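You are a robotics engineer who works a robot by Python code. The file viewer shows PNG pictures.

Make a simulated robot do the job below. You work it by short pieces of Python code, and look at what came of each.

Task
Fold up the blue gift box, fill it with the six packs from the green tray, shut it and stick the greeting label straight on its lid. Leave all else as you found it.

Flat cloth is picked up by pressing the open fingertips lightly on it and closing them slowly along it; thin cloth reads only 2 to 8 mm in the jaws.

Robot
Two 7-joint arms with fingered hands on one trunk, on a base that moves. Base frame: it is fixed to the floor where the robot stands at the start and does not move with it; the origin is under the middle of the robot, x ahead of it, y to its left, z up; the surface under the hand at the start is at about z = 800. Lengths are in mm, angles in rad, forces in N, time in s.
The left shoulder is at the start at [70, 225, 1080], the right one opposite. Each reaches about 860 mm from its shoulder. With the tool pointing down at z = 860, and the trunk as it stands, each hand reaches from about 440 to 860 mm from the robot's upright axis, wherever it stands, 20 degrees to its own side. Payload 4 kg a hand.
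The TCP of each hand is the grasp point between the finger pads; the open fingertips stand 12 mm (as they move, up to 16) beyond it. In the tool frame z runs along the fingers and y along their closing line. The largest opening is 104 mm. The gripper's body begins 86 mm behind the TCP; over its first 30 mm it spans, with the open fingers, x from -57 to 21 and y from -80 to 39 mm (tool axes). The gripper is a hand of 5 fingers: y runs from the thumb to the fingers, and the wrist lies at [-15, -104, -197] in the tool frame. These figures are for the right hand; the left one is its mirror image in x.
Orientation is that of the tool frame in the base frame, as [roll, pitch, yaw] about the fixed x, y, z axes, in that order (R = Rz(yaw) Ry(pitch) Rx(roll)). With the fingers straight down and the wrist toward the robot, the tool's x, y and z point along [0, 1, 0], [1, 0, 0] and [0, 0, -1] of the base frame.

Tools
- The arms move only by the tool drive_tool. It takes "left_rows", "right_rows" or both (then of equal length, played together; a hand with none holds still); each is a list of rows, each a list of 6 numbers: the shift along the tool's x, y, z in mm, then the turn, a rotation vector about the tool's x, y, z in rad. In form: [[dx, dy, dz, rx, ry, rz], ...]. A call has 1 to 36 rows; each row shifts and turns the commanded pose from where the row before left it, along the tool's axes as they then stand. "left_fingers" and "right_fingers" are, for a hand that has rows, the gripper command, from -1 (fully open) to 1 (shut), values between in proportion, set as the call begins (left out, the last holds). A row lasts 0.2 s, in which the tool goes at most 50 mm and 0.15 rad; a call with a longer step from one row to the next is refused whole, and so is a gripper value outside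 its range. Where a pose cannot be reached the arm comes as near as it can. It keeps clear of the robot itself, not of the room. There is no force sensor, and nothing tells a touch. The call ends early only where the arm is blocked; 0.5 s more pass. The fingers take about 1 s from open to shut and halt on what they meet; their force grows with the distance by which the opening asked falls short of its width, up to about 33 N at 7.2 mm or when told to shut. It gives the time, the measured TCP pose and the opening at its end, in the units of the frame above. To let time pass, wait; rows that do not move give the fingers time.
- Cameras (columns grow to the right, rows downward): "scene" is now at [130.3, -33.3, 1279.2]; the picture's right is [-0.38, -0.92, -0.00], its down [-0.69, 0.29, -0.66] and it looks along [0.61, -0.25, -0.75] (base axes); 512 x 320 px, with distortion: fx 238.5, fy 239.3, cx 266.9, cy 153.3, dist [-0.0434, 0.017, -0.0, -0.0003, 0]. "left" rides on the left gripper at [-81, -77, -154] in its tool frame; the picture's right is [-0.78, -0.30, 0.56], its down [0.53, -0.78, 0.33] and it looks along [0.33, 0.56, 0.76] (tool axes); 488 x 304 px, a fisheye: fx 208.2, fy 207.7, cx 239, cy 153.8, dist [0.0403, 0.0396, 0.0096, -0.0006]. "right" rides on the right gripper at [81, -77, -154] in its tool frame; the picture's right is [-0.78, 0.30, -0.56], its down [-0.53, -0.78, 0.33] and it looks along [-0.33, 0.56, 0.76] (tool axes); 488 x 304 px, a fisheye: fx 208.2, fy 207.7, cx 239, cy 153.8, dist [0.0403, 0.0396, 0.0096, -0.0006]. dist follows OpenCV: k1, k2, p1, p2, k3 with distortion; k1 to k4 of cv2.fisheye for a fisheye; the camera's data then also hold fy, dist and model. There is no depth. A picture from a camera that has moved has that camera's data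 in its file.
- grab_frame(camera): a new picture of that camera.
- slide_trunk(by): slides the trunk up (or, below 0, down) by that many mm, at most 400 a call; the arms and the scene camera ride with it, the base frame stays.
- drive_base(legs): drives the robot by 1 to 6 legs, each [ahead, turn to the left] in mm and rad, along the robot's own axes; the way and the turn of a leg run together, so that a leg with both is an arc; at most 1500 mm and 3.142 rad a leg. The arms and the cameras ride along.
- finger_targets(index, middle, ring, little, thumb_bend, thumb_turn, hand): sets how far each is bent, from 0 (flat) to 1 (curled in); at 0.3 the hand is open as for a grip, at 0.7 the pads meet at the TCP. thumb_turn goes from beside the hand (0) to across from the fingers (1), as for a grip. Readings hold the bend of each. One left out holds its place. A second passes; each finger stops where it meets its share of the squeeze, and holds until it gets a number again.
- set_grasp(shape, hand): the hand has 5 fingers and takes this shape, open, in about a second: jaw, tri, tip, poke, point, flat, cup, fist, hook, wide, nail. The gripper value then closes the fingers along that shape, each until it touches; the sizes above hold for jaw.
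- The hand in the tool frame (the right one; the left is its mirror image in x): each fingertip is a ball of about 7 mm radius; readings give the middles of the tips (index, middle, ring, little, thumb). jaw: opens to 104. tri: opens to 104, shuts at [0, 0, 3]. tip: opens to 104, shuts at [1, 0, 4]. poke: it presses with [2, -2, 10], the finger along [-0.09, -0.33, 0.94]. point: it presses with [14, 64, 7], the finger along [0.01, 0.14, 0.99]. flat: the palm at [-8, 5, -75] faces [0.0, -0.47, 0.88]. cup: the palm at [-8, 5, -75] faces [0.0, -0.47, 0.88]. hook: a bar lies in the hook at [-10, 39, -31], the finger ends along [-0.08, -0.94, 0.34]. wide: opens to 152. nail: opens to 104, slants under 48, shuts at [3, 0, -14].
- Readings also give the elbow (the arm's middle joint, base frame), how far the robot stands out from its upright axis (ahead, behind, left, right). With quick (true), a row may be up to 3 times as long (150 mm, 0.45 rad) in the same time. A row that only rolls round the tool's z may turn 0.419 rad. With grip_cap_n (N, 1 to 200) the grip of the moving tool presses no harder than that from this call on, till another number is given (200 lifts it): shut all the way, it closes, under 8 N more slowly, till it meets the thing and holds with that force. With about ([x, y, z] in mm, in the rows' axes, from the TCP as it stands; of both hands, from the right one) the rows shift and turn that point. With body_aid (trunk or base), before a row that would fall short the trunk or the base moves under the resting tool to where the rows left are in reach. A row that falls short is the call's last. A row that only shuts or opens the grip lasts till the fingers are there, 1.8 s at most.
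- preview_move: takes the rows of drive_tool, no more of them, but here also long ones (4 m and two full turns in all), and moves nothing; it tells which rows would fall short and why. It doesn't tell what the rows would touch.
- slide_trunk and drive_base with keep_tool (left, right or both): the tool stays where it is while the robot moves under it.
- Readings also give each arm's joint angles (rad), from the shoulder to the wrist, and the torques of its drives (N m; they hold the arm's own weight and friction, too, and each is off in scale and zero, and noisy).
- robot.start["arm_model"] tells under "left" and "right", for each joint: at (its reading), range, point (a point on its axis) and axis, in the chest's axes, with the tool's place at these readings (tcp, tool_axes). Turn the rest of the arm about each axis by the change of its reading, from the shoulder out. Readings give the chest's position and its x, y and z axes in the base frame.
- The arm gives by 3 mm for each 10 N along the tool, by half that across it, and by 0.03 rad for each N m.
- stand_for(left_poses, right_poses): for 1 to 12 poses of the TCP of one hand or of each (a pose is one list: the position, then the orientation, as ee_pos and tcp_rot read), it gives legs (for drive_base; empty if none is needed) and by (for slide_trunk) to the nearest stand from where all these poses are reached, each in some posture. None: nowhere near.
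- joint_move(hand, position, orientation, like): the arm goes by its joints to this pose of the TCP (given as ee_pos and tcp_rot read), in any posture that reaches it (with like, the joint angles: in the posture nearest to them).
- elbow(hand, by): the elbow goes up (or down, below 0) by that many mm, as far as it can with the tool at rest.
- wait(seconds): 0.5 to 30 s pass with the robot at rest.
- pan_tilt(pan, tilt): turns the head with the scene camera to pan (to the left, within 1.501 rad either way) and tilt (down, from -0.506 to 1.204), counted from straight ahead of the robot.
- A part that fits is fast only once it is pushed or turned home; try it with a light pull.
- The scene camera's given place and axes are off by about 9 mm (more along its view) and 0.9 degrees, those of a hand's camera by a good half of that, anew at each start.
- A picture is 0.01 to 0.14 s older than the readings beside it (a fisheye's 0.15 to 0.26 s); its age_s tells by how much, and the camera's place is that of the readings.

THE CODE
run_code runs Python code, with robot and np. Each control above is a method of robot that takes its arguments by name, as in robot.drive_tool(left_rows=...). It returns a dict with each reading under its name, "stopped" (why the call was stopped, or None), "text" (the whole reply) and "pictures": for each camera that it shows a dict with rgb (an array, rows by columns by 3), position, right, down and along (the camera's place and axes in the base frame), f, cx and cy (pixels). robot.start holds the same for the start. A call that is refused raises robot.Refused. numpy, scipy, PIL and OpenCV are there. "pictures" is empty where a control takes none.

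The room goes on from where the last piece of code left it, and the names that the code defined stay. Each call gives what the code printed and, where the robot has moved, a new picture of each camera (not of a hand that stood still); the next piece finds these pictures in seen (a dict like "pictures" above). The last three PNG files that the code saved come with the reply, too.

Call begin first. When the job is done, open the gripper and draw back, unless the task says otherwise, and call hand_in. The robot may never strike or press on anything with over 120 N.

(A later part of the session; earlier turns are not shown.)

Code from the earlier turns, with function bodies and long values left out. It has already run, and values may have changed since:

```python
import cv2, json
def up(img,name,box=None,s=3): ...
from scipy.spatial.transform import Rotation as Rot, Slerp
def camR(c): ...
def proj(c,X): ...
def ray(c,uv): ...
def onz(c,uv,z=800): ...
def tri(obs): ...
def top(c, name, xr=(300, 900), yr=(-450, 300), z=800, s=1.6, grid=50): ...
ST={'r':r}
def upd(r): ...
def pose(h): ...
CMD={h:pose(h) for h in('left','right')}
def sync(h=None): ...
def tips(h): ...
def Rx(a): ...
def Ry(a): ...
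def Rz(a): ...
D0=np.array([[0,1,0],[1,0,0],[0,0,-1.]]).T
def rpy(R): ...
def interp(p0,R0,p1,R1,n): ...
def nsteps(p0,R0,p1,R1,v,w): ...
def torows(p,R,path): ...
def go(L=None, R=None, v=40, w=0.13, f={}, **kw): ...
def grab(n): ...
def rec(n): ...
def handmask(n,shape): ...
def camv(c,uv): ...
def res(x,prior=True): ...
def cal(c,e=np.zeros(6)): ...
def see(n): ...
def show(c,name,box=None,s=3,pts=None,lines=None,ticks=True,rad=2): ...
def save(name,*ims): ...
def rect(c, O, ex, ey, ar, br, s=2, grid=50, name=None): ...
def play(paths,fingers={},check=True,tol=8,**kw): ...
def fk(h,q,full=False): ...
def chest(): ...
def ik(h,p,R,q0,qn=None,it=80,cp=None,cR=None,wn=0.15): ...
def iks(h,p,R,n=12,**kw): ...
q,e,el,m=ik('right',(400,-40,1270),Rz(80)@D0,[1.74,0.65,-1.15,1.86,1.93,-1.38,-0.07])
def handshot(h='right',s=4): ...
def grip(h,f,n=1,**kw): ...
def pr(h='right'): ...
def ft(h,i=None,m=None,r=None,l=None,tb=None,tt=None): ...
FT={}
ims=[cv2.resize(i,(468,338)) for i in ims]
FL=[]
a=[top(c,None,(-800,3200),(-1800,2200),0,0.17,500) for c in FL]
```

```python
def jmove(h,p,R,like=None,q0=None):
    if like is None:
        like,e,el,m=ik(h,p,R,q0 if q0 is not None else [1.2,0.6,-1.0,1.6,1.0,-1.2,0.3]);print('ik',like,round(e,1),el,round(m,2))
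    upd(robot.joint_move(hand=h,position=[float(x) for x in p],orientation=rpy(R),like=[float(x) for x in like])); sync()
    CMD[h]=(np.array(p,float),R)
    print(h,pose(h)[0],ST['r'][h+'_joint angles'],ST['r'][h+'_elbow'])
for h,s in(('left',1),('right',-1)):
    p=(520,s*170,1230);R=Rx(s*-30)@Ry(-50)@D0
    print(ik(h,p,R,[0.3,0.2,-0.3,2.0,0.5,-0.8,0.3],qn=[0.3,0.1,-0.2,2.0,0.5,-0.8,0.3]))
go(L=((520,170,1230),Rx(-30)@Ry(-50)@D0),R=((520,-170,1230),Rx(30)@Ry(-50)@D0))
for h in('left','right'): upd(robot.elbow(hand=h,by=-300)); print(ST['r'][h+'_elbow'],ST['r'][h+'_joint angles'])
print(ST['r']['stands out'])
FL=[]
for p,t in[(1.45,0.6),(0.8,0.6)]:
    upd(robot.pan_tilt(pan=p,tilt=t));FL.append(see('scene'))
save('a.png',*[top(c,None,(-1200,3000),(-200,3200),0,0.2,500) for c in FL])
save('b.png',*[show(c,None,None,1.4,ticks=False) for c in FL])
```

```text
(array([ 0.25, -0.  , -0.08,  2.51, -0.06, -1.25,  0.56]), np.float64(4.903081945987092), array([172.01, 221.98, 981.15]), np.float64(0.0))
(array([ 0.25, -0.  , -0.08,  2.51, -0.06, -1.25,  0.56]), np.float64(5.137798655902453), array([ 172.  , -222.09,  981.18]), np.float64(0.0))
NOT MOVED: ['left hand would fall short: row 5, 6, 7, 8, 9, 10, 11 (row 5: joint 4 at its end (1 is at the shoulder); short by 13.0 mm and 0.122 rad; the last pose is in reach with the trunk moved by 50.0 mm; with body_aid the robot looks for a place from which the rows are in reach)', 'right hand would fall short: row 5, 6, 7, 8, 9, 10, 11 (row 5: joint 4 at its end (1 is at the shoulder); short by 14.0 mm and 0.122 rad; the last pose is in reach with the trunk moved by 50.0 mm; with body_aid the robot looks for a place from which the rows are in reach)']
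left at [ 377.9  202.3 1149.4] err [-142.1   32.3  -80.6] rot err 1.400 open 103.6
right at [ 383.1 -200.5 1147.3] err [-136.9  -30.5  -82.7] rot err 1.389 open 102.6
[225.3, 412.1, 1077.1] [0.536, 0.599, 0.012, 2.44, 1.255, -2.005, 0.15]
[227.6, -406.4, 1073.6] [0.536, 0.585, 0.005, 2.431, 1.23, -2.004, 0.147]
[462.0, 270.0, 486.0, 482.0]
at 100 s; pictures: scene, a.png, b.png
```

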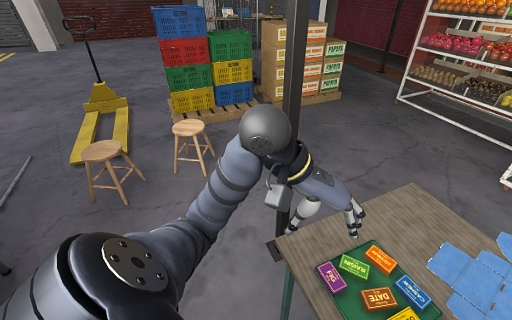

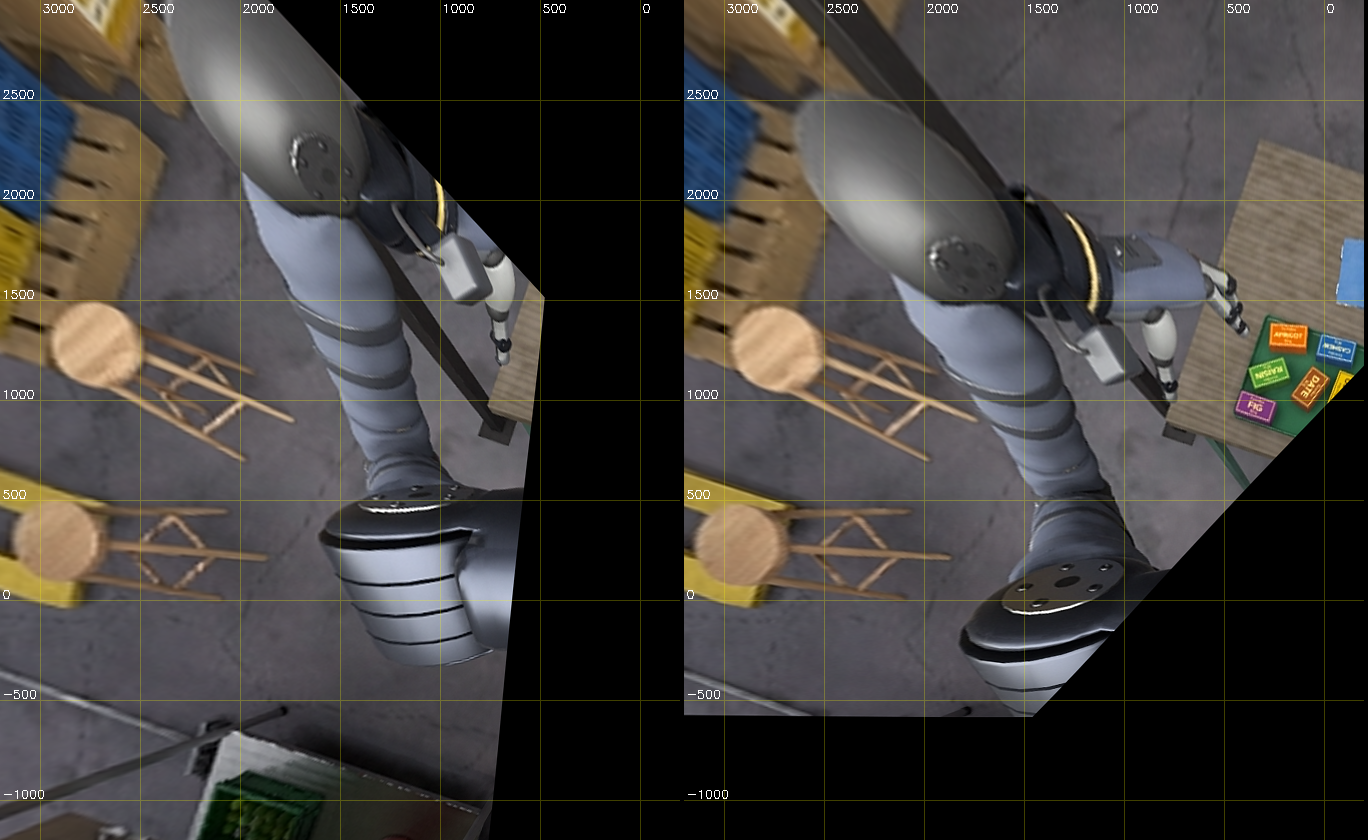

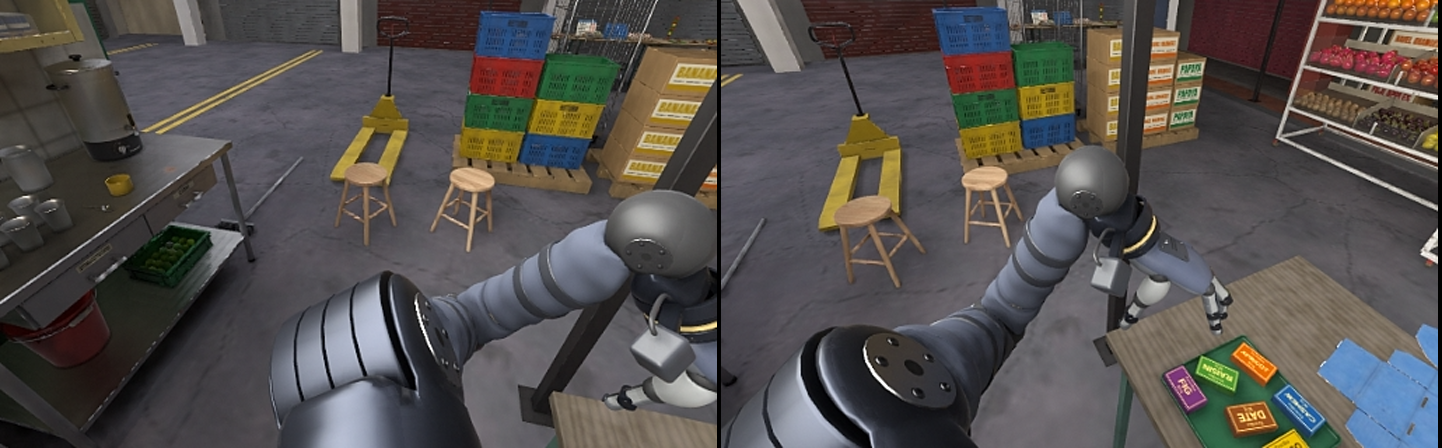

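```python
def base():
    x,y,a=ST['r']['robot x, y, heading'];return np.array([x,y,0.]),np.degrees(a)
def W(p,R=None):
    b,a=base();q=b+Rz(a)@np.array(p,float)
    return q if R is None else (q,Rz(a)@R)
def wrap(a): return (a+180)%360-180
def drive(legs,**kw):
    r=upd(robot.drive_base(legs=[[float(d),float(np.radians(a))] for d,a in legs],**kw)); sync()
    ex=[l for l in r['text'].split('\n') if not l.startswith(('t:','left_','right_','trunk travel','robot x','stands out','chest ','head pan')) and 'joints allow' not in l]
    print(base(),ex); return not r.get('stopped')
def driveto(x,y,back=False):
    b,a=base();d=np.array([x,y,0])-b;an=np.degrees(np.arctan2(d[1],d[0]))+(180 if back else 0)
    if not drive([(0,wrap(an-a))]): return False
    L=np.linalg.norm(d);n=int(np.ceil(L/1400))
    return drive([((-1 if back else 1)*L/n,0)]*n)
def face(h): return drive([(0,wrap(h-base()[1]))])
drive([(-100,0)])
upd(robot.slide_trunk(by=40));sync()
go(L=[W((520,200,1170),Rz(-30)@Ry(-10)@D0),W((620,170,1230),Rx(-30)@Ry(-45)@D0)],R=[W((520,-200,1170),Rz(30)@Ry(-10)@D0),W((620,-170,1230),Rx(30)@Ry(-45)@D0)])
for h in('left','right'): upd(robot.elbow(hand=h,by=-200)); print(ST['r'][h+'_elbow'],ST['r'][h+'_joint angles'])
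print(ST['r']['stands out'])
upd(robot.pan_tilt(pan=0,tilt=0.7))
```

```text
(array([-98.9,  -3.7,   0. ]), np.float64(0.11459155902616465)) []
left at [ 520.1  169.1 1231.2] err [-0.86  1.56  1.2 ] rot err 0.002 open 103.6
right at [ 522.6 -171.9 1229.2] err [ 0.96  0.56 -0.8 ] rot err 0.008 open 102.6
[113.3, 252.7, 1040.0] [0.382, 0.093, -0.096, 2.149, 0.033, -1.072, 0.628]
[117.4, -251.6, 1042.8] [0.38, 0.093, -0.08, 2.14, 0.058, -1.063, 0.607]
[674.0, 270.0, 308.0, 308.0]
at 110 s; pictures: scene, right, left
```

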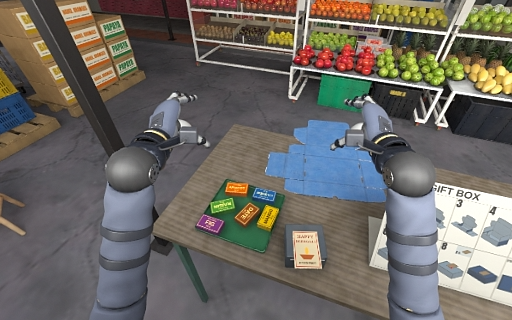

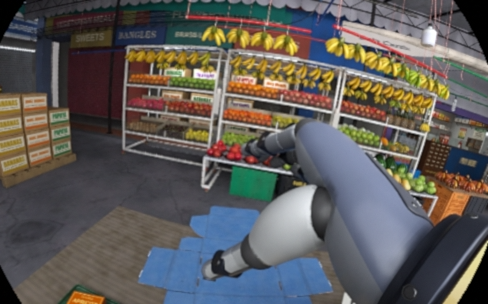

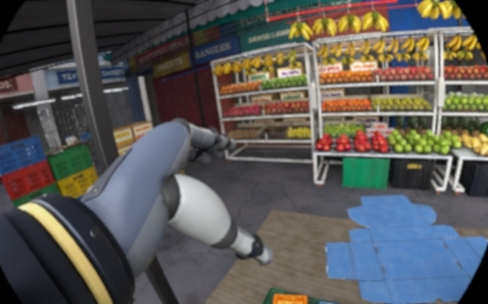

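```python
ok=driveto(60,1270) and face(0)
c=see('scene');top(c,'a.png',(-200,3200),(-1000,2600),0,0.25,500)
```

```text
(array([-95.8,   0.5,   0. ]), np.float64(85.08423257692725)) []
(array([  21.6, 1297.5,    0. ]), np.float64(84.16750010471793)) []
(array([  24.7, 1297.5,    0. ]), np.float64(-2.521014298575622)) []
at 125 s; pictures: scene, right, left, a.png
```

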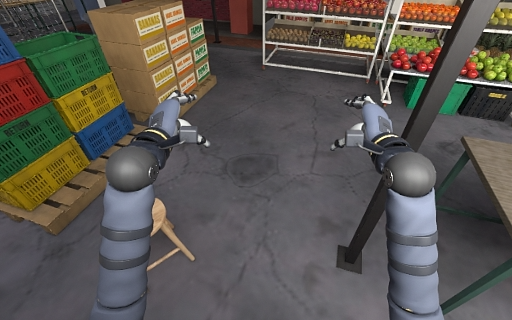

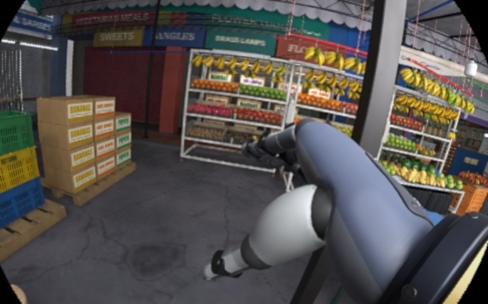

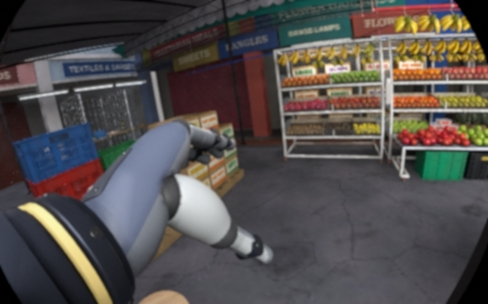

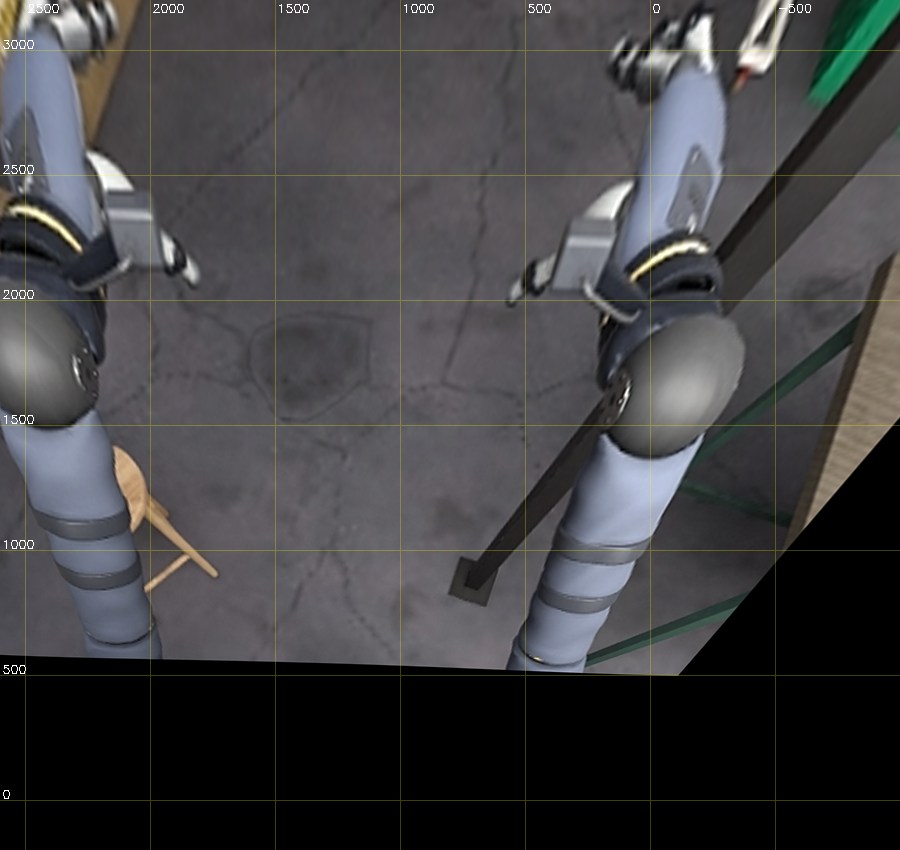

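```python
ok=drive([(900,0)])
print(base())
if ok and 1200<base()[0][1]<1330: ok=drive([(900,0)]) and face(-90)
upd(robot.pan_tilt(pan=-0.4,tilt=0.7))
```

```text
(array([ 946.4, 1255.1,    0. ]), np.float64(-2.3491269600363753)) []
(array([ 946.4, 1255.1,    0. ]), np.float64(-2.3491269600363753))
(array([1854.6, 1236. ,    0. ]), np.float64(-0.17188733853924698)) []
(array([1848.8, 1235.5,    0. ]), np.float64(-94.07966996048117)) []
at 140 s; pictures: scene, right, left
```

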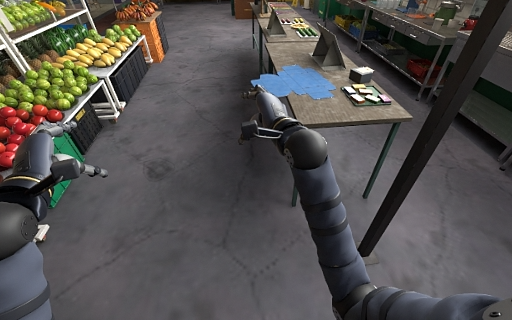

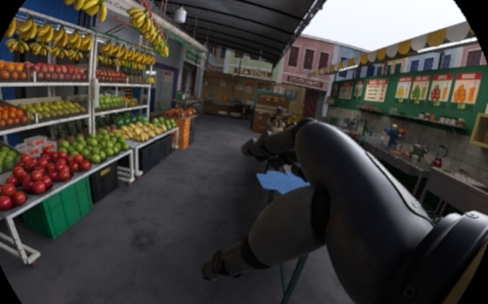

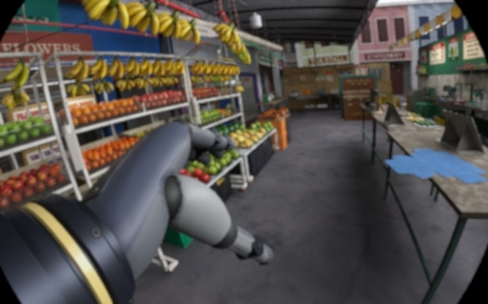

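```python
ok=driveto(1750,-410) and face(172.5)
upd(robot.pan_tilt(pan=0,tilt=0.85))
c=see('scene');show(c,'a.png',None,2.5)
top(c,'b.png',(580,1250),(-650,60),803,s=1.5)
```

```text
(array([1850.8, 1235.6,    0. ]), np.float64(-93.56400794486343)) []
(array([1748.1, -387.1,    0. ]), np.float64(-93.50671216535035)) []
(array([1751.6, -389.9,    0. ]), np.float64(171.88733853924697)) []
at 154 s; pictures: scene, right, left, a.png, b.png
```

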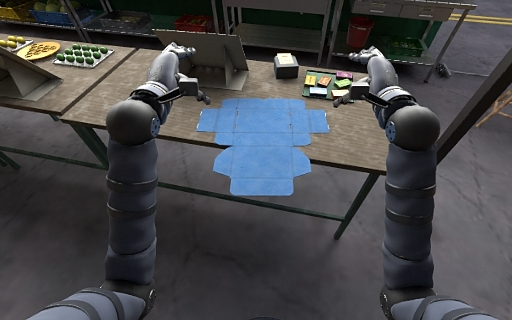

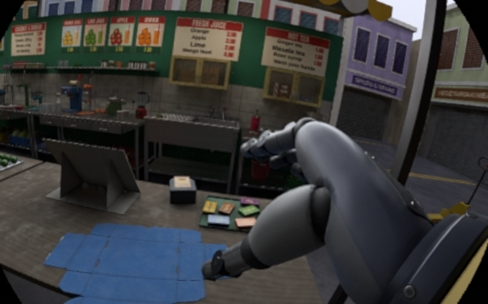

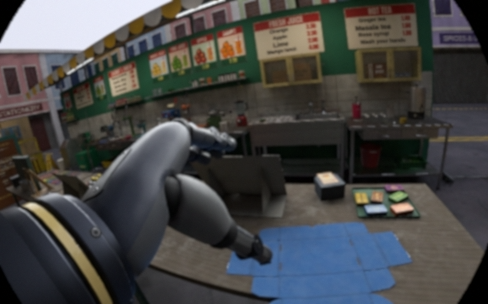

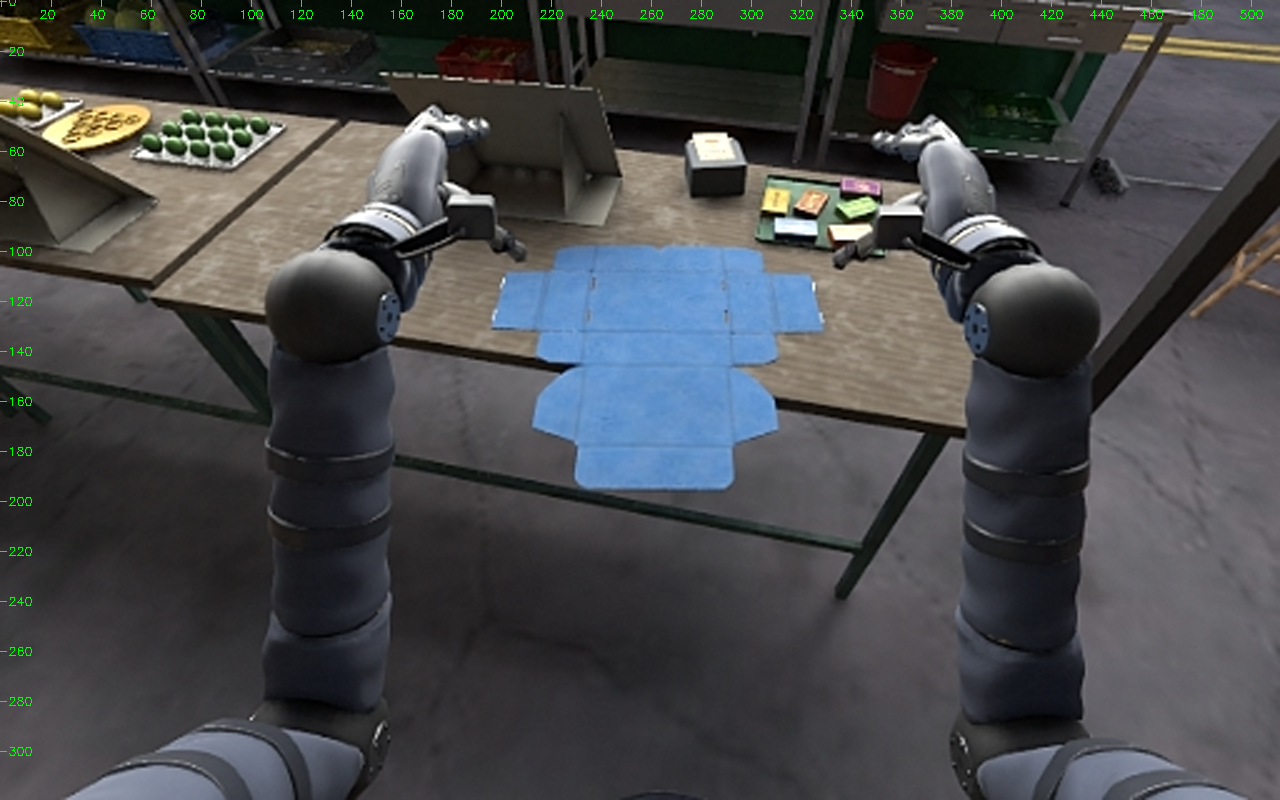

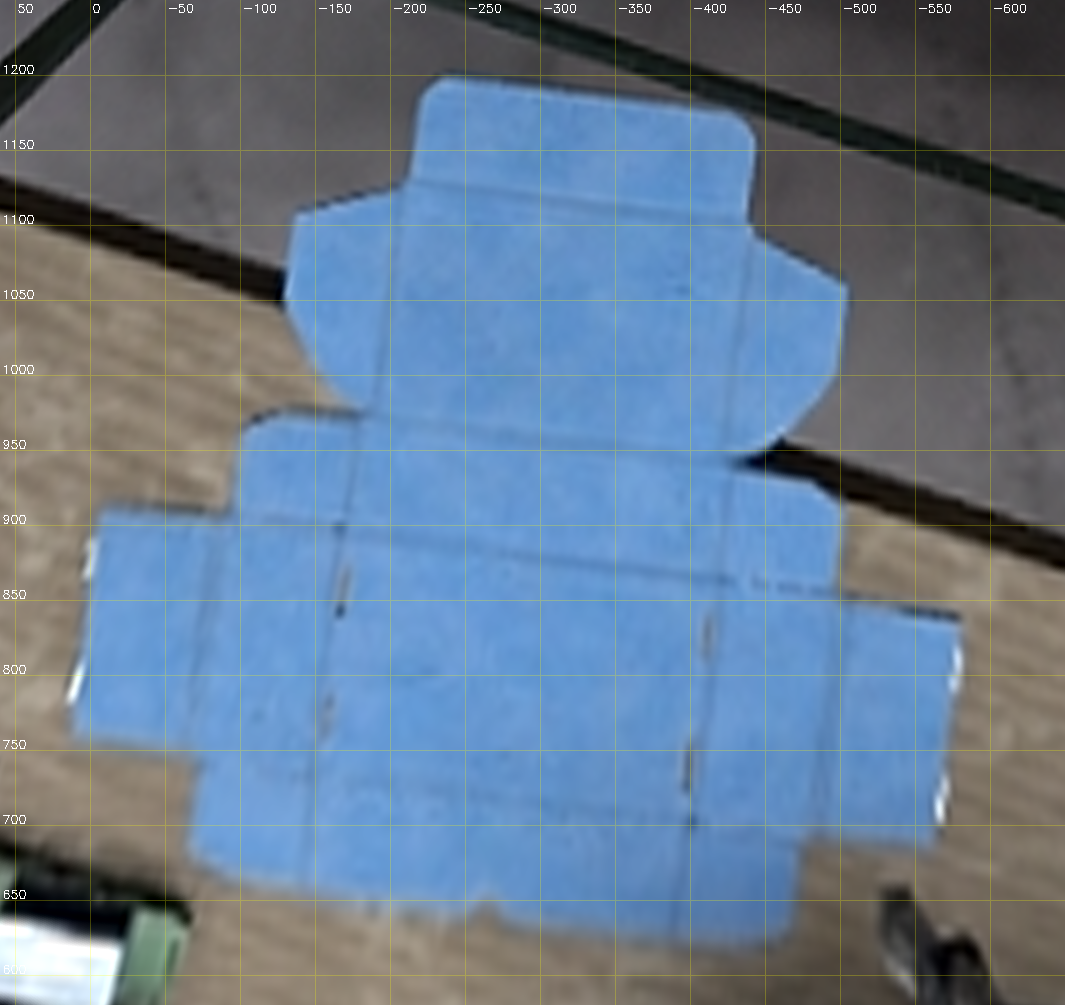

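```python
TO=np.array([995,-311,0.]);TA=162.5;TR=Rz(TA)
toT=lambda p:(np.asarray(p,float)-TO)@TR
toB=lambda p:np.asarray(p,float)@TR.T+TO
def pose(h):
    r=ST['r']; return toT(r[h+'_ee_pos']),TR.T@Rot.from_euler('xyz',r[h+'_tcp_rot']).as_matrix()
def chest():
    r=ST['r'];return toT(r['chest position']),TR.T@np.array(r['chest axes']).T
def base():
    x,y,a=ST['r']['robot x, y, heading'];return toT([x,y,0.]),float(wrap(np.degrees(a)-TA))
def camT(c):
    c=dict(c);c['position']=toT(c['position'])
    for k in('right','down','along'): c[k]=TR.T@c[k]
    return c
def see(n): return camT(cal(rec(n)))
def elb(h): return toT(ST['r'][h+'_elbow'])
def jmove(h,p,R,like=None,q0=None):
    if like is None:
        like,e,el,m=ik(h,p,R,q0 if q0 is not None else [1.2,0.6,-1.0,1.6,1.0,-1.2,0.3]);print('ik',like,round(e,1),el,round(m,2))
    upd(robot.joint_move(hand=h,position=[float(x) for x in toB(p)],orientation=rpy(TR@R),like=[float(x) for x in like])); sync()
    print(h,pose(h)[0],ST['r'][h+'_joint angles'],elb(h))
sync()
ZT=805.
# box model: a lateral (right seen from the front), b toward the back
def mir(P_,s): return [(s*a,b) for a,b in P_]
PAN={'base':(None,None,None,[(-127,-82),(127,-82),(127,82),(-127,82)]),
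 'F':('base',(0,-82),(-1,0),[(-125,-82),(125,-82),(125,-160),(10,-160),(6,-151),(-6,-151),(-10,-160),(-125,-160)]),
 'B':('base',(0,82),(1,0),[(-125,82),(125,82),(125,160),(-125,160)]),
 'L':('B',(0,160),(1,0),[(-118,160),(118,160),(118,320),(-118,320)]),
 'T':('L',(0,320),(1,0),[(-114,320),(114,320),(113,380),(102,392),(-102,392),(-113,380)])}
for s,n in((1,'p'),(-1,'m')):
    PAN['Fe'+n]=('F',(s*125,0),(0,-s),mir([(125,-85),(203,-85),(203,-143),(180,-155),(125,-158)],s))
    PAN['Be'+n]=('B',(s*125,0),(0,-s),mir([(125,85),(203,85),(203,143),(180,155),(125,158)],s))
    PAN['S'+n]=('base',(s*127,0),(0,-s),mir([(127,-82),(205,-82),(205,82),(127,82)],s))
    PAN['R'+n]=('S'+n,(s*205,0),(0,-s),mir([(205,-80),(213,-80),(213,80),(205,80)],s))
    PAN['I'+n]=('R'+n,(s*213,0),(0,-s),mir([(213,-80),(290,-76),(290,76),(213,80)],s))
    PAN['Lf'+n]=('L',(s*118,0),(0,-s),mir([(118,162),(150,178),(172,203),(187,230),(187,290),(118,312)],s))
def boxT(B):
    out={}
    for k,(par,pt,ax,poly) in PAN.items():
        if par is None: out[k]=(Rz(B['yaw'])@Rx(B.get('rx',0))@Ry(B.get('ry',0)),np.array([B['x'],B['y'],B.get('z',ZT)]))
        else:
            R,t=out[par];Q=Rot.from_rotvec(np.radians(B.get(k,0))*np.array([*ax,0.])).as_matrix();p=np.array([*pt,0.])
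            out[k]=(R@Q,t+R@(p-Q@p))
    return out
def bp(B,k,a,b,z=0):
    R,t=boxT(B)[k];return R@np.array([a,b,z],float)+t
def boxlines(B,keys=None):
    T=boxT(B);return [np.array([(a,b,0) for a,b in PAN[k][3]+PAN[k][3][:1]],float)@T[k][0].T+T[k][1] for k in (keys or PAN)]
c0=toT([799.5,-284,0]);BX=dict(x=c0[0],y=c0[1],yaw=-90-7.5-TA+360)
print(BX,base())
go(L=W((560,330,1200),Rx(-10)@Ry(-30)@D0),R=W((560,-330,1200),Rx(10)@Ry(-30)@D0))
drive([(180,0)])
c=see('scene');show(c,'a.png',(120,60,420,280),4,lines=boxlines(BX))
print(toT([[490,-350,1065],[350,-778,1065],[550,-375,800],[650,-60,800],[730,175,800],[480,-60,800],[480,-170,800],[1135,172,800]]))
```

```text
{'x': np.float64(194.57072045789374), 'y': np.float64(33.037626132883304), 'yaw': 100.0} (array([-745.31, -152.27,    0.  ]), 9.501930098273107)
left at [-248.08  265.7  1199.7 ] err [-0.61  0.05 -0.3 ] rot err 0.005 open 103.6
right at [-139.7  -385.97 1202.4 ] err [-1.19 -0.68  2.4 ] rot err 0.006 open 102.6
(array([-563.11, -121.87,    0.  ]), 9.845704775351635) []
[[ 469.9   189.05 1065.  ]
 [ 474.72  639.34 1065.  ]
 [ 405.16  194.85  800.  ]
 [ 404.51 -135.64  800.  ]
 [ 398.88 -383.82  800.  ]
 [ 566.64  -84.52  800.  ]
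 [ 533.56   20.39  800.  ]
 [  11.72 -502.74  800.  ]]
at 158 s; pictures: scene, right, left, a.png
```

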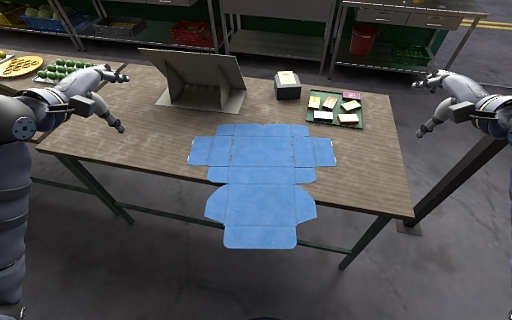

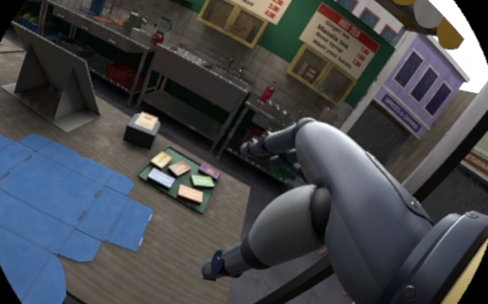

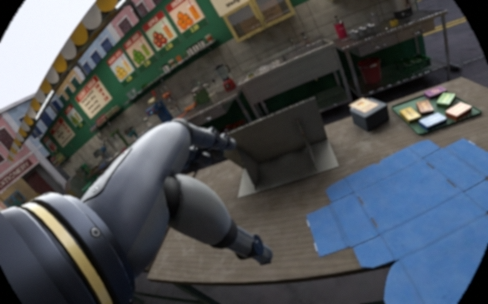

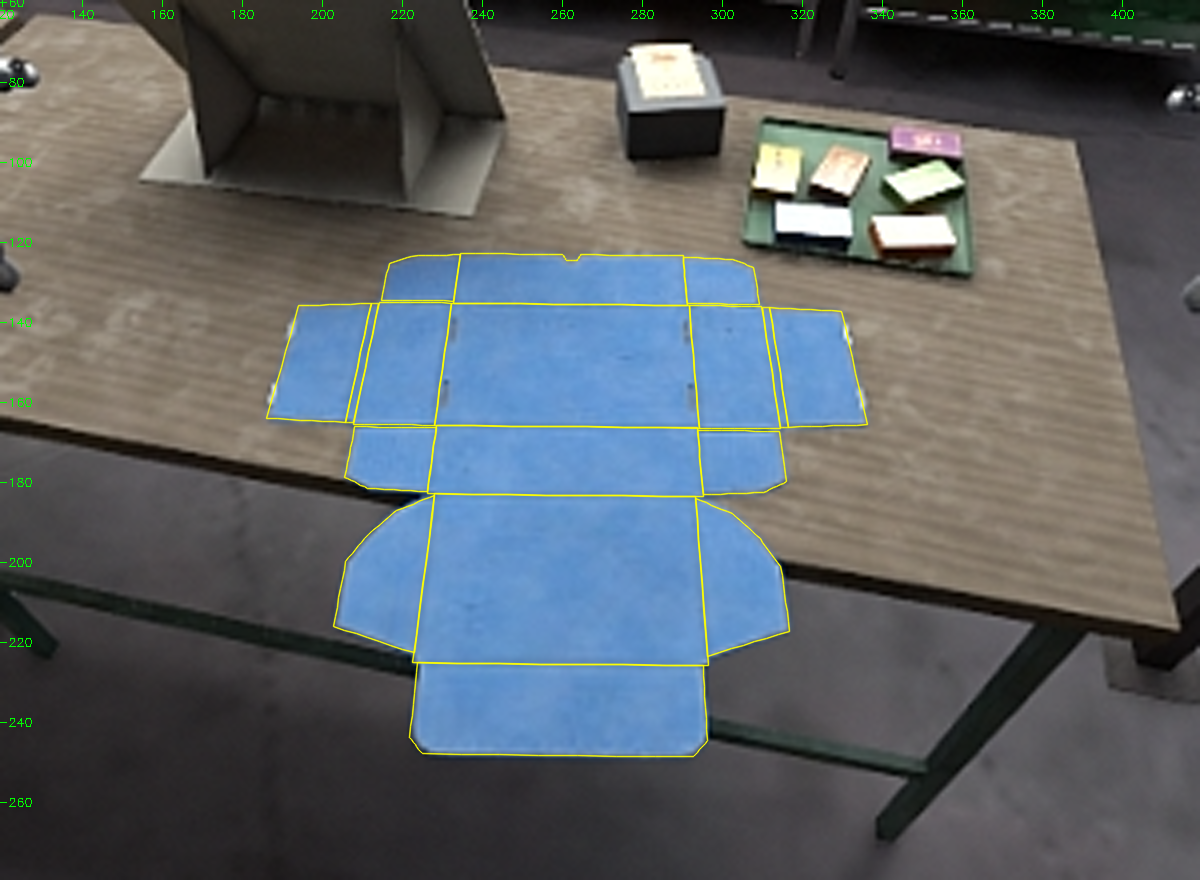

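```python
def tcp_for(tip,R,loc): return np.asarray(tip,float)-R@np.asarray(loc,float)
Rh=Rz(10+50)@D0
ph=bp(BX,'base',-245,10,0)
for cz in(1100,1150,1200):
    cp,cR=chest();cp=cp.copy();cp[2]=cz
    print(cz,ik('right',ph+[0,0,12],Rh,[1.2,0.6,-1.0,1.6,1.0,-1.2,0.3],cp=cp,cR=cR))
    Rl=Rz(-15)@Ry(-50)@D0
    print(iks('left',tcp_for(bp(BX,'base',20,280,-20),Rl,[11,102,-14]),Rl,n=6,cp=cp,cR=cR))
```

```text
1100 (array([ 1.42,  0.14, -0.81,  0.03,  1.41, -1.13, -1.16]), np.float64(16.92274137701793), array([-131.81, -307.72, 1064.94]), np.float64(0.0))
[(array([-0.12,  0.57, -0.81,  1.91, -1.5 , -0.45,  1.84]), array([-581.89,  270.06,  814.26]), np.float64(0.6054181350885299)), (array([-0.39,  0.18, -0.35,  1.91, -0.81,  0.05,  0.83]), array([-646.88,  146.31,  791.41]), np.float64(0.5846669228744223))]
1150 (array([ 1.34,  0.13, -0.84,  0.03,  1.47, -1.07, -1.21]), np.float64(27.967751915156953), array([-135.89, -306.21, 1088.4 ]), np.float64(0.0))
[(array([ 0.11,  0.63, -1.16,  1.72, -1.58, -0.71,  2.1 ]), array([-525.95,  296.03,  876.3 ]), np.float64(0.7923111652418)), (array([-0.37,  0.12, -0.31,  1.72, -0.49,  0.21,  0.47]), array([-639.81,  127.05,  837.36]), np.float64(0.5205263811768976))]
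1200 (array([ 1.26,  0.12, -0.87,  0.03,  1.53, -1.  , -1.26]), np.float64(44.674055059049515), array([-142.26, -304.2 , 1111.96]), np.float64(5.551115123125783e-17))
[(array([ 0.23,  0.59, -1.36,  1.51, -1.64, -0.85,  2.29]), array([-492.83,  286.93,  923.35]), np.float64(0.7165795901010177)), (array([-0.32,  0.12, -0.33,  1.51, -0.24,  0.35,  0.22]), array([-621.52,  128.39,  881.85]), np.float64(0.5165268273363726))]
at 158 s; pictures: none, as the robot has not moved
```

```python
drive([(90,0)])
go(L=W((480,400,1150),Rz(-10)@Ry(-20)@D0),R=W((560,-300,1130),Rz(30)@Ry(-10)@D0))
upd(robot.slide_trunk(by=-190));sync();print(chest()[0])
go(R=(ph+[0,0,60],Rh),f={'right':-0.1})
print(ST['r']['right_joint angles'],elb('right'));pr()
upd(robot.pan_tilt(pan=0,tilt=0.8))
def wrench(h,t0,q=None):
    q=ST['r'][h+'_joint angles'];pp,T,pts,ax=fk(h,q,True)
    J=np.vstack([np.cross(ax,pp-pts).T/1000,ax.T]);dt=np.array(ST['r'][h+'_joint torques'])-t0
    w=np.array([1,1,1,1,3,3,3.]);F=np.linalg.lstsq(J[:3].T*w[:,None],dt*w,rcond=None)[0]
    return chest()[1]@F
def tq(h,n=3):
    return np.mean([robot.wait(seconds=0.5)[h+'_joint torques'] for _ in range(n)],0)
Rl=Rz(-15)@Ry(-50)@D0
print(iks('left',tcp_for(bp(BX,'base',20,280,-20),Rl,[11,102,-14]),Rl,n=6))
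```

```text
(array([-473.12, -105.35,    0.  ]), 9.559225877786218) []
left at [ -65.8   368.99 1148.8 ] err [ 0.41  0.18 -1.2 ] rot err 0.002 open 103.6
right at [ 126.45 -305.94 1130.9 ] err [-2.48  2.25  0.9 ] rot err 0.007 open 102.6
[-474.5  -106.62 1150.5 ]
right at [ 230.59 -209.56  864.3 ] err [ 3.32  0.42 -0.7 ] rot err 0.006 open 56.3
[0.939, 0.429, -0.476, 1.098, 1.073, -1.361, -0.67] [ -95.54 -402.67  988.5 ]
jaw 56.3 [0.48, 0.48, 0.48, 0.48, 0.49, 1.0] [[5.4, 36.1, 3.9], [-11.3, 35.1, 4.1], [-26.9, 36.3, -0.5], [-42.1, 38.8, -11.8], [0.0, -36.9, 2.6]]
[(array([-0.  ,  0.71, -1.3 ,  1.84, -1.66, -0.9 ,  2.06]), array([-470.78,  325.4 ,  887.45]), np.float64(0.6729238976576672)), (array([-0.63,  0.13, -0.31,  1.84, -0.3 ,  0.32,  0.2 ]), array([-623.95,  135.17,  874.18]), np.float64(0.5233514660728337)), (array([ 2.93,  2.51,  2.12,  1.84,  1.32,  0.71, -1.03]), array([-520.46,  298.88,  878.97]), np.float64(0.03925121404689458))]
at 167 s; pictures: scene, right, left
```

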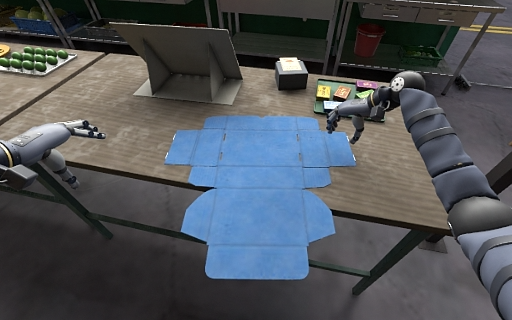

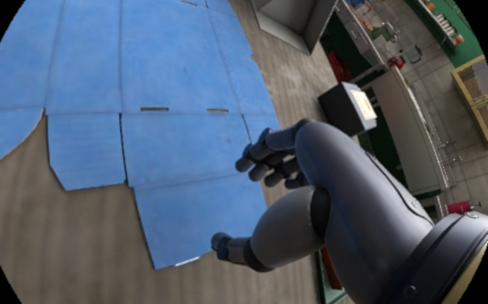

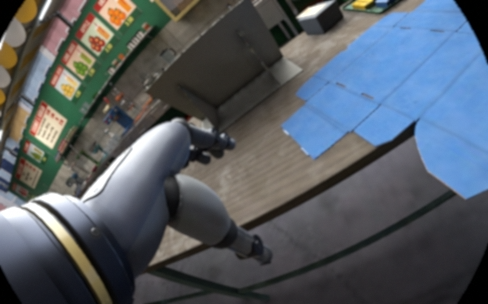

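```python
def step(h,d,n=1,**kw):
    p,R=CMD[h];return play({h:interp(p,R,p+np.array(d,float),R,n)},check=False,**kw)
go(R=(ph+[-3,0,24],Rh),v=15)
step('right',(0,0,-2));t0=tq('right')
for k in range(10):
    step('right',(0,0,-2))
    F=wrench('right',t0);tp=tips('right')
    print(CMD['right'][0][2],pose('right')[0],'tips z',tp[:,2],'F',F)
    if F[2]>6 or pose('right')[0][2]-CMD['right'][0][2]>3.5: break
```

```text
right at [ 225.54 -208.84  827.8 ] err [ 1.27  1.13 -1.2 ] rot err 0.006 open 56.3
825.0 [ 225.35 -210.9   825.3 ] tips z [821.5  821.17 825.64 836.82 822.64] F [ 0.58  0.43 -0.97]
823.0 [ 224.94 -208.93  822.3 ] tips z [818.49 818.19 822.7  833.91 819.64] F [ 0.3   0.15 -0.19]
821.0 [ 223.91 -209.67  819.2 ] tips z [815.39 815.09 819.6  830.81 816.54] F [ 0.29 -0.06 -0.35]
819.0 [ 224.71 -209.53  818.1 ] tips z [814.29 813.99 818.5  829.71 815.44] F [ 0.38  0.28 -0.66]
817.0 [ 223.2  -210.74  817.3 ] tips z [813.49 813.19 817.7  828.91 814.64] F [ 0.45  0.17 -1.  ]
815.0 [ 223.64 -209.13  815.6 ] tips z [811.83 811.52 816.03 827.25 812.9 ] F [-0.04  0.15 -1.15]
813.0 [ 225.28 -207.35  814.5 ] tips z [810.73 810.42 814.93 826.15 811.21] F [ 0.44  0.11 -3.01]
811.0 [ 225.53 -207.48  814.7 ] tips z [811.25 810.83 815.35 826.58 811.6 ] F [ 1.52  1.05 -7.76]
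at 175 s; pictures: scene, right
```

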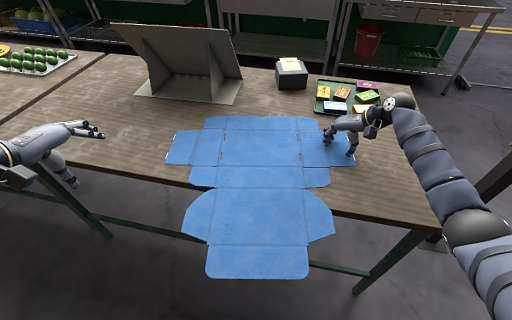

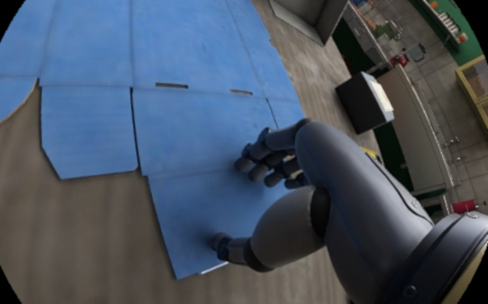

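```python
ZT=804.
step('right',(0,0,-1))
upd(robot.set_grasp(shape='flat',hand='left'));upd(robot.wait(seconds=1));pr('left')
MID=np.array(ST['r']['left_fingertips'][1])
Rl=Rz(-15)@Ry(-56)@D0
tg=bp(BX,'base',10,275,-45);print(tg)
go(L=[(tcp_for((-70,330,950),Rl,MID),Rl),(tcp_for((-100,300,760),Rl,MID),Rl)])
print(ST['r']['left_joint angles'],elb('left'))
```

```text
flat 0.0 [0.0, 0.0, 0.0, 0.03, 0.32, 0.0] [[-11.0, 94.6, -21.9], [11.7, 106.3, -19.4], [32.2, 97.6, -22.2], [54.1, 73.5, -33.3], [-42.1, 56.4, -46.9]]
[-77.99  -4.87 759.  ]
left at [-142.48  304.24  661.1 ] err [2.43 4.32 0.08] rot err 0.006 open 96.1
[-0.325, 0.187, 0.511, 1.29, 2.224, -1.124, -2.114] [-539.6   183.32  839.6 ]
at 180 s; pictures: scene, left
```

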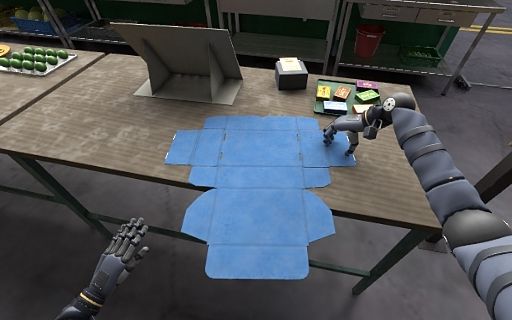

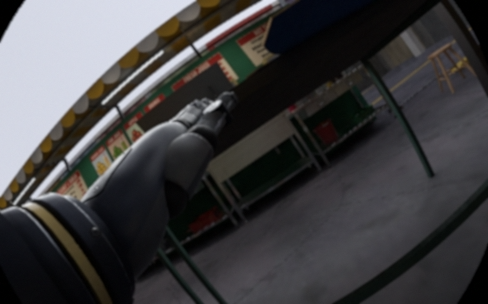

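```python
pr('left');MID=np.array(ST['r']['left_fingertips'][1])
ok=go(L=(tcp_for(tg,Rl,MID),Rl),v=30)
print(ST['r']['left_joint angles'],elb('left'))
def arc(B,k,ang,a,b,z,**o): return bp({**B,k:ang,**o},k,a,b,z)
if ok:
    go(L=(tcp_for(bp(BX,'base',10,275,-20),Rl,MID),Rl),v=15)
    t0l=tq('left')
    for an in(5,10,20,30):
        Rk=Rz(-15)@Ry(-56-an*0.9)@D0
        ok=go(L=(tcp_for(arc(BX,'B',an,10,275,-11),Rk,MID),Rk),v=12)
        print(an,wrench('left',t0l),wrench('right',t0))
        if not ok: break
c=see('scene');show(c,'a.png',(120,60,420,300),4,lines=boxlines({**BX,'B':an}))
```

```text
flat 96.1 [0.01, 0.0, 0.0, 0.03, 0.32, 0.0] [[-10.6, 95.5, -24.3], [11.7, 106.3, -19.4], [32.2, 97.6, -22.2], [54.1, 73.5, -33.3], [-40.9, 56.5, -47.4]]
left at [-120.37   -5.97  658.8 ] err [ 2.52 -1.03 -1.22] rot err 0.006 open 96.1
[-0.536, -0.045, -0.192, 1.559, 2.625, -0.609, -2.834] [-588.65   86.49  857.7 ]
left at [-121.88   -6.87  683.4 ] err [ 1.02 -1.92 -1.62] rot err 0.006 open 96.1
left at [-115.71   -6.81  707.  ] err [-0.22  0.22 -0.79] rot err 0.003 open 96.1
5 [-3.07  0.88  1.61] [-0.68 -0.45 -7.29]
left at [-108.07   -8.07  722.2 ] err [-1.65  0.84  0.06] rot err 0.001 open 96.1
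10 [0.85 0.58 1.15] [-0.86 -0.36 -7.37]
left at [-83.88 -11.98 750.4 ] err [-0.33  0.07 -1.74] rot err 0.006 open 96.1
20 [ 3.34 -0.34  0.75] [-1.3  -0.62 -7.09]
left at [-56.34 -14.2  783.4 ] err [-1.46  0.07  0.3 ] rot err 0.007 open 96.1
30 [ 6.89 -1.11  1.53] [-1.09 -0.87 -7.26]
at 190 s; pictures: scene, left, a.png
```

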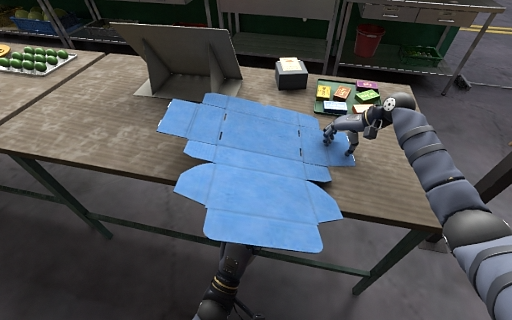

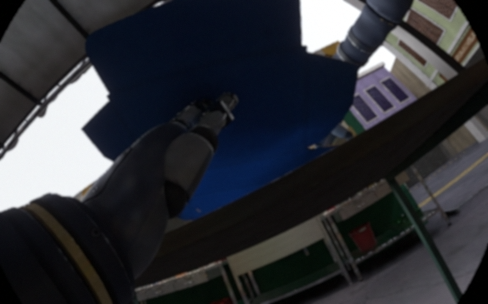

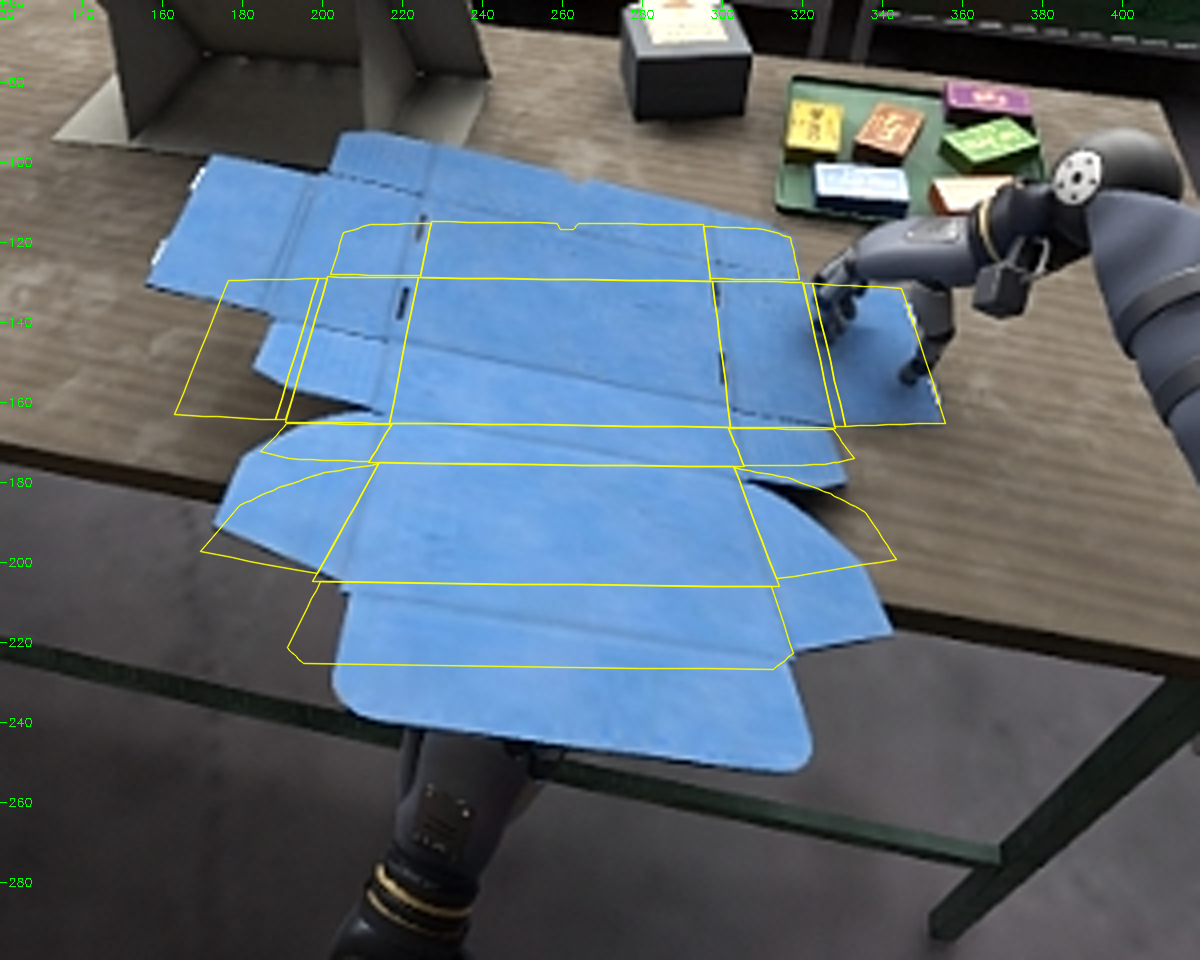

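```python
for an in(20,10,0):
    Rk=Rz(-15)@Ry(-56-an*0.9)@D0
    ok=go(L=(tcp_for(arc(BX,'B',an,10,275,-11 if an else -30),Rk,MID),Rk),v=12)
go(R=(ph+[0,0,70],Rh),v=20)
c=see('scene');show(c,'a.png',(120,60,420,300),4,lines=boxlines(BX))
```

```text
left at [-83.05  -9.3  751.4 ] err [ 0.5   2.74 -0.74] rot err 0.005 open 96.1
left at [-104.78   -9.55  721.8 ] err [ 1.64 -0.63 -0.34] rot err 0.003 open 96.1
left at [-122.35   -5.02  674.7 ] err [ 0.55 -0.08 -0.32] rot err 0.003 open 96.1
right at [ 226.27 -210.5   873.2 ] err [-0.99 -0.52 -1.8 ] rot err 0.006 open 55.9
at 195 s; pictures: scene, right, left, a.png
```

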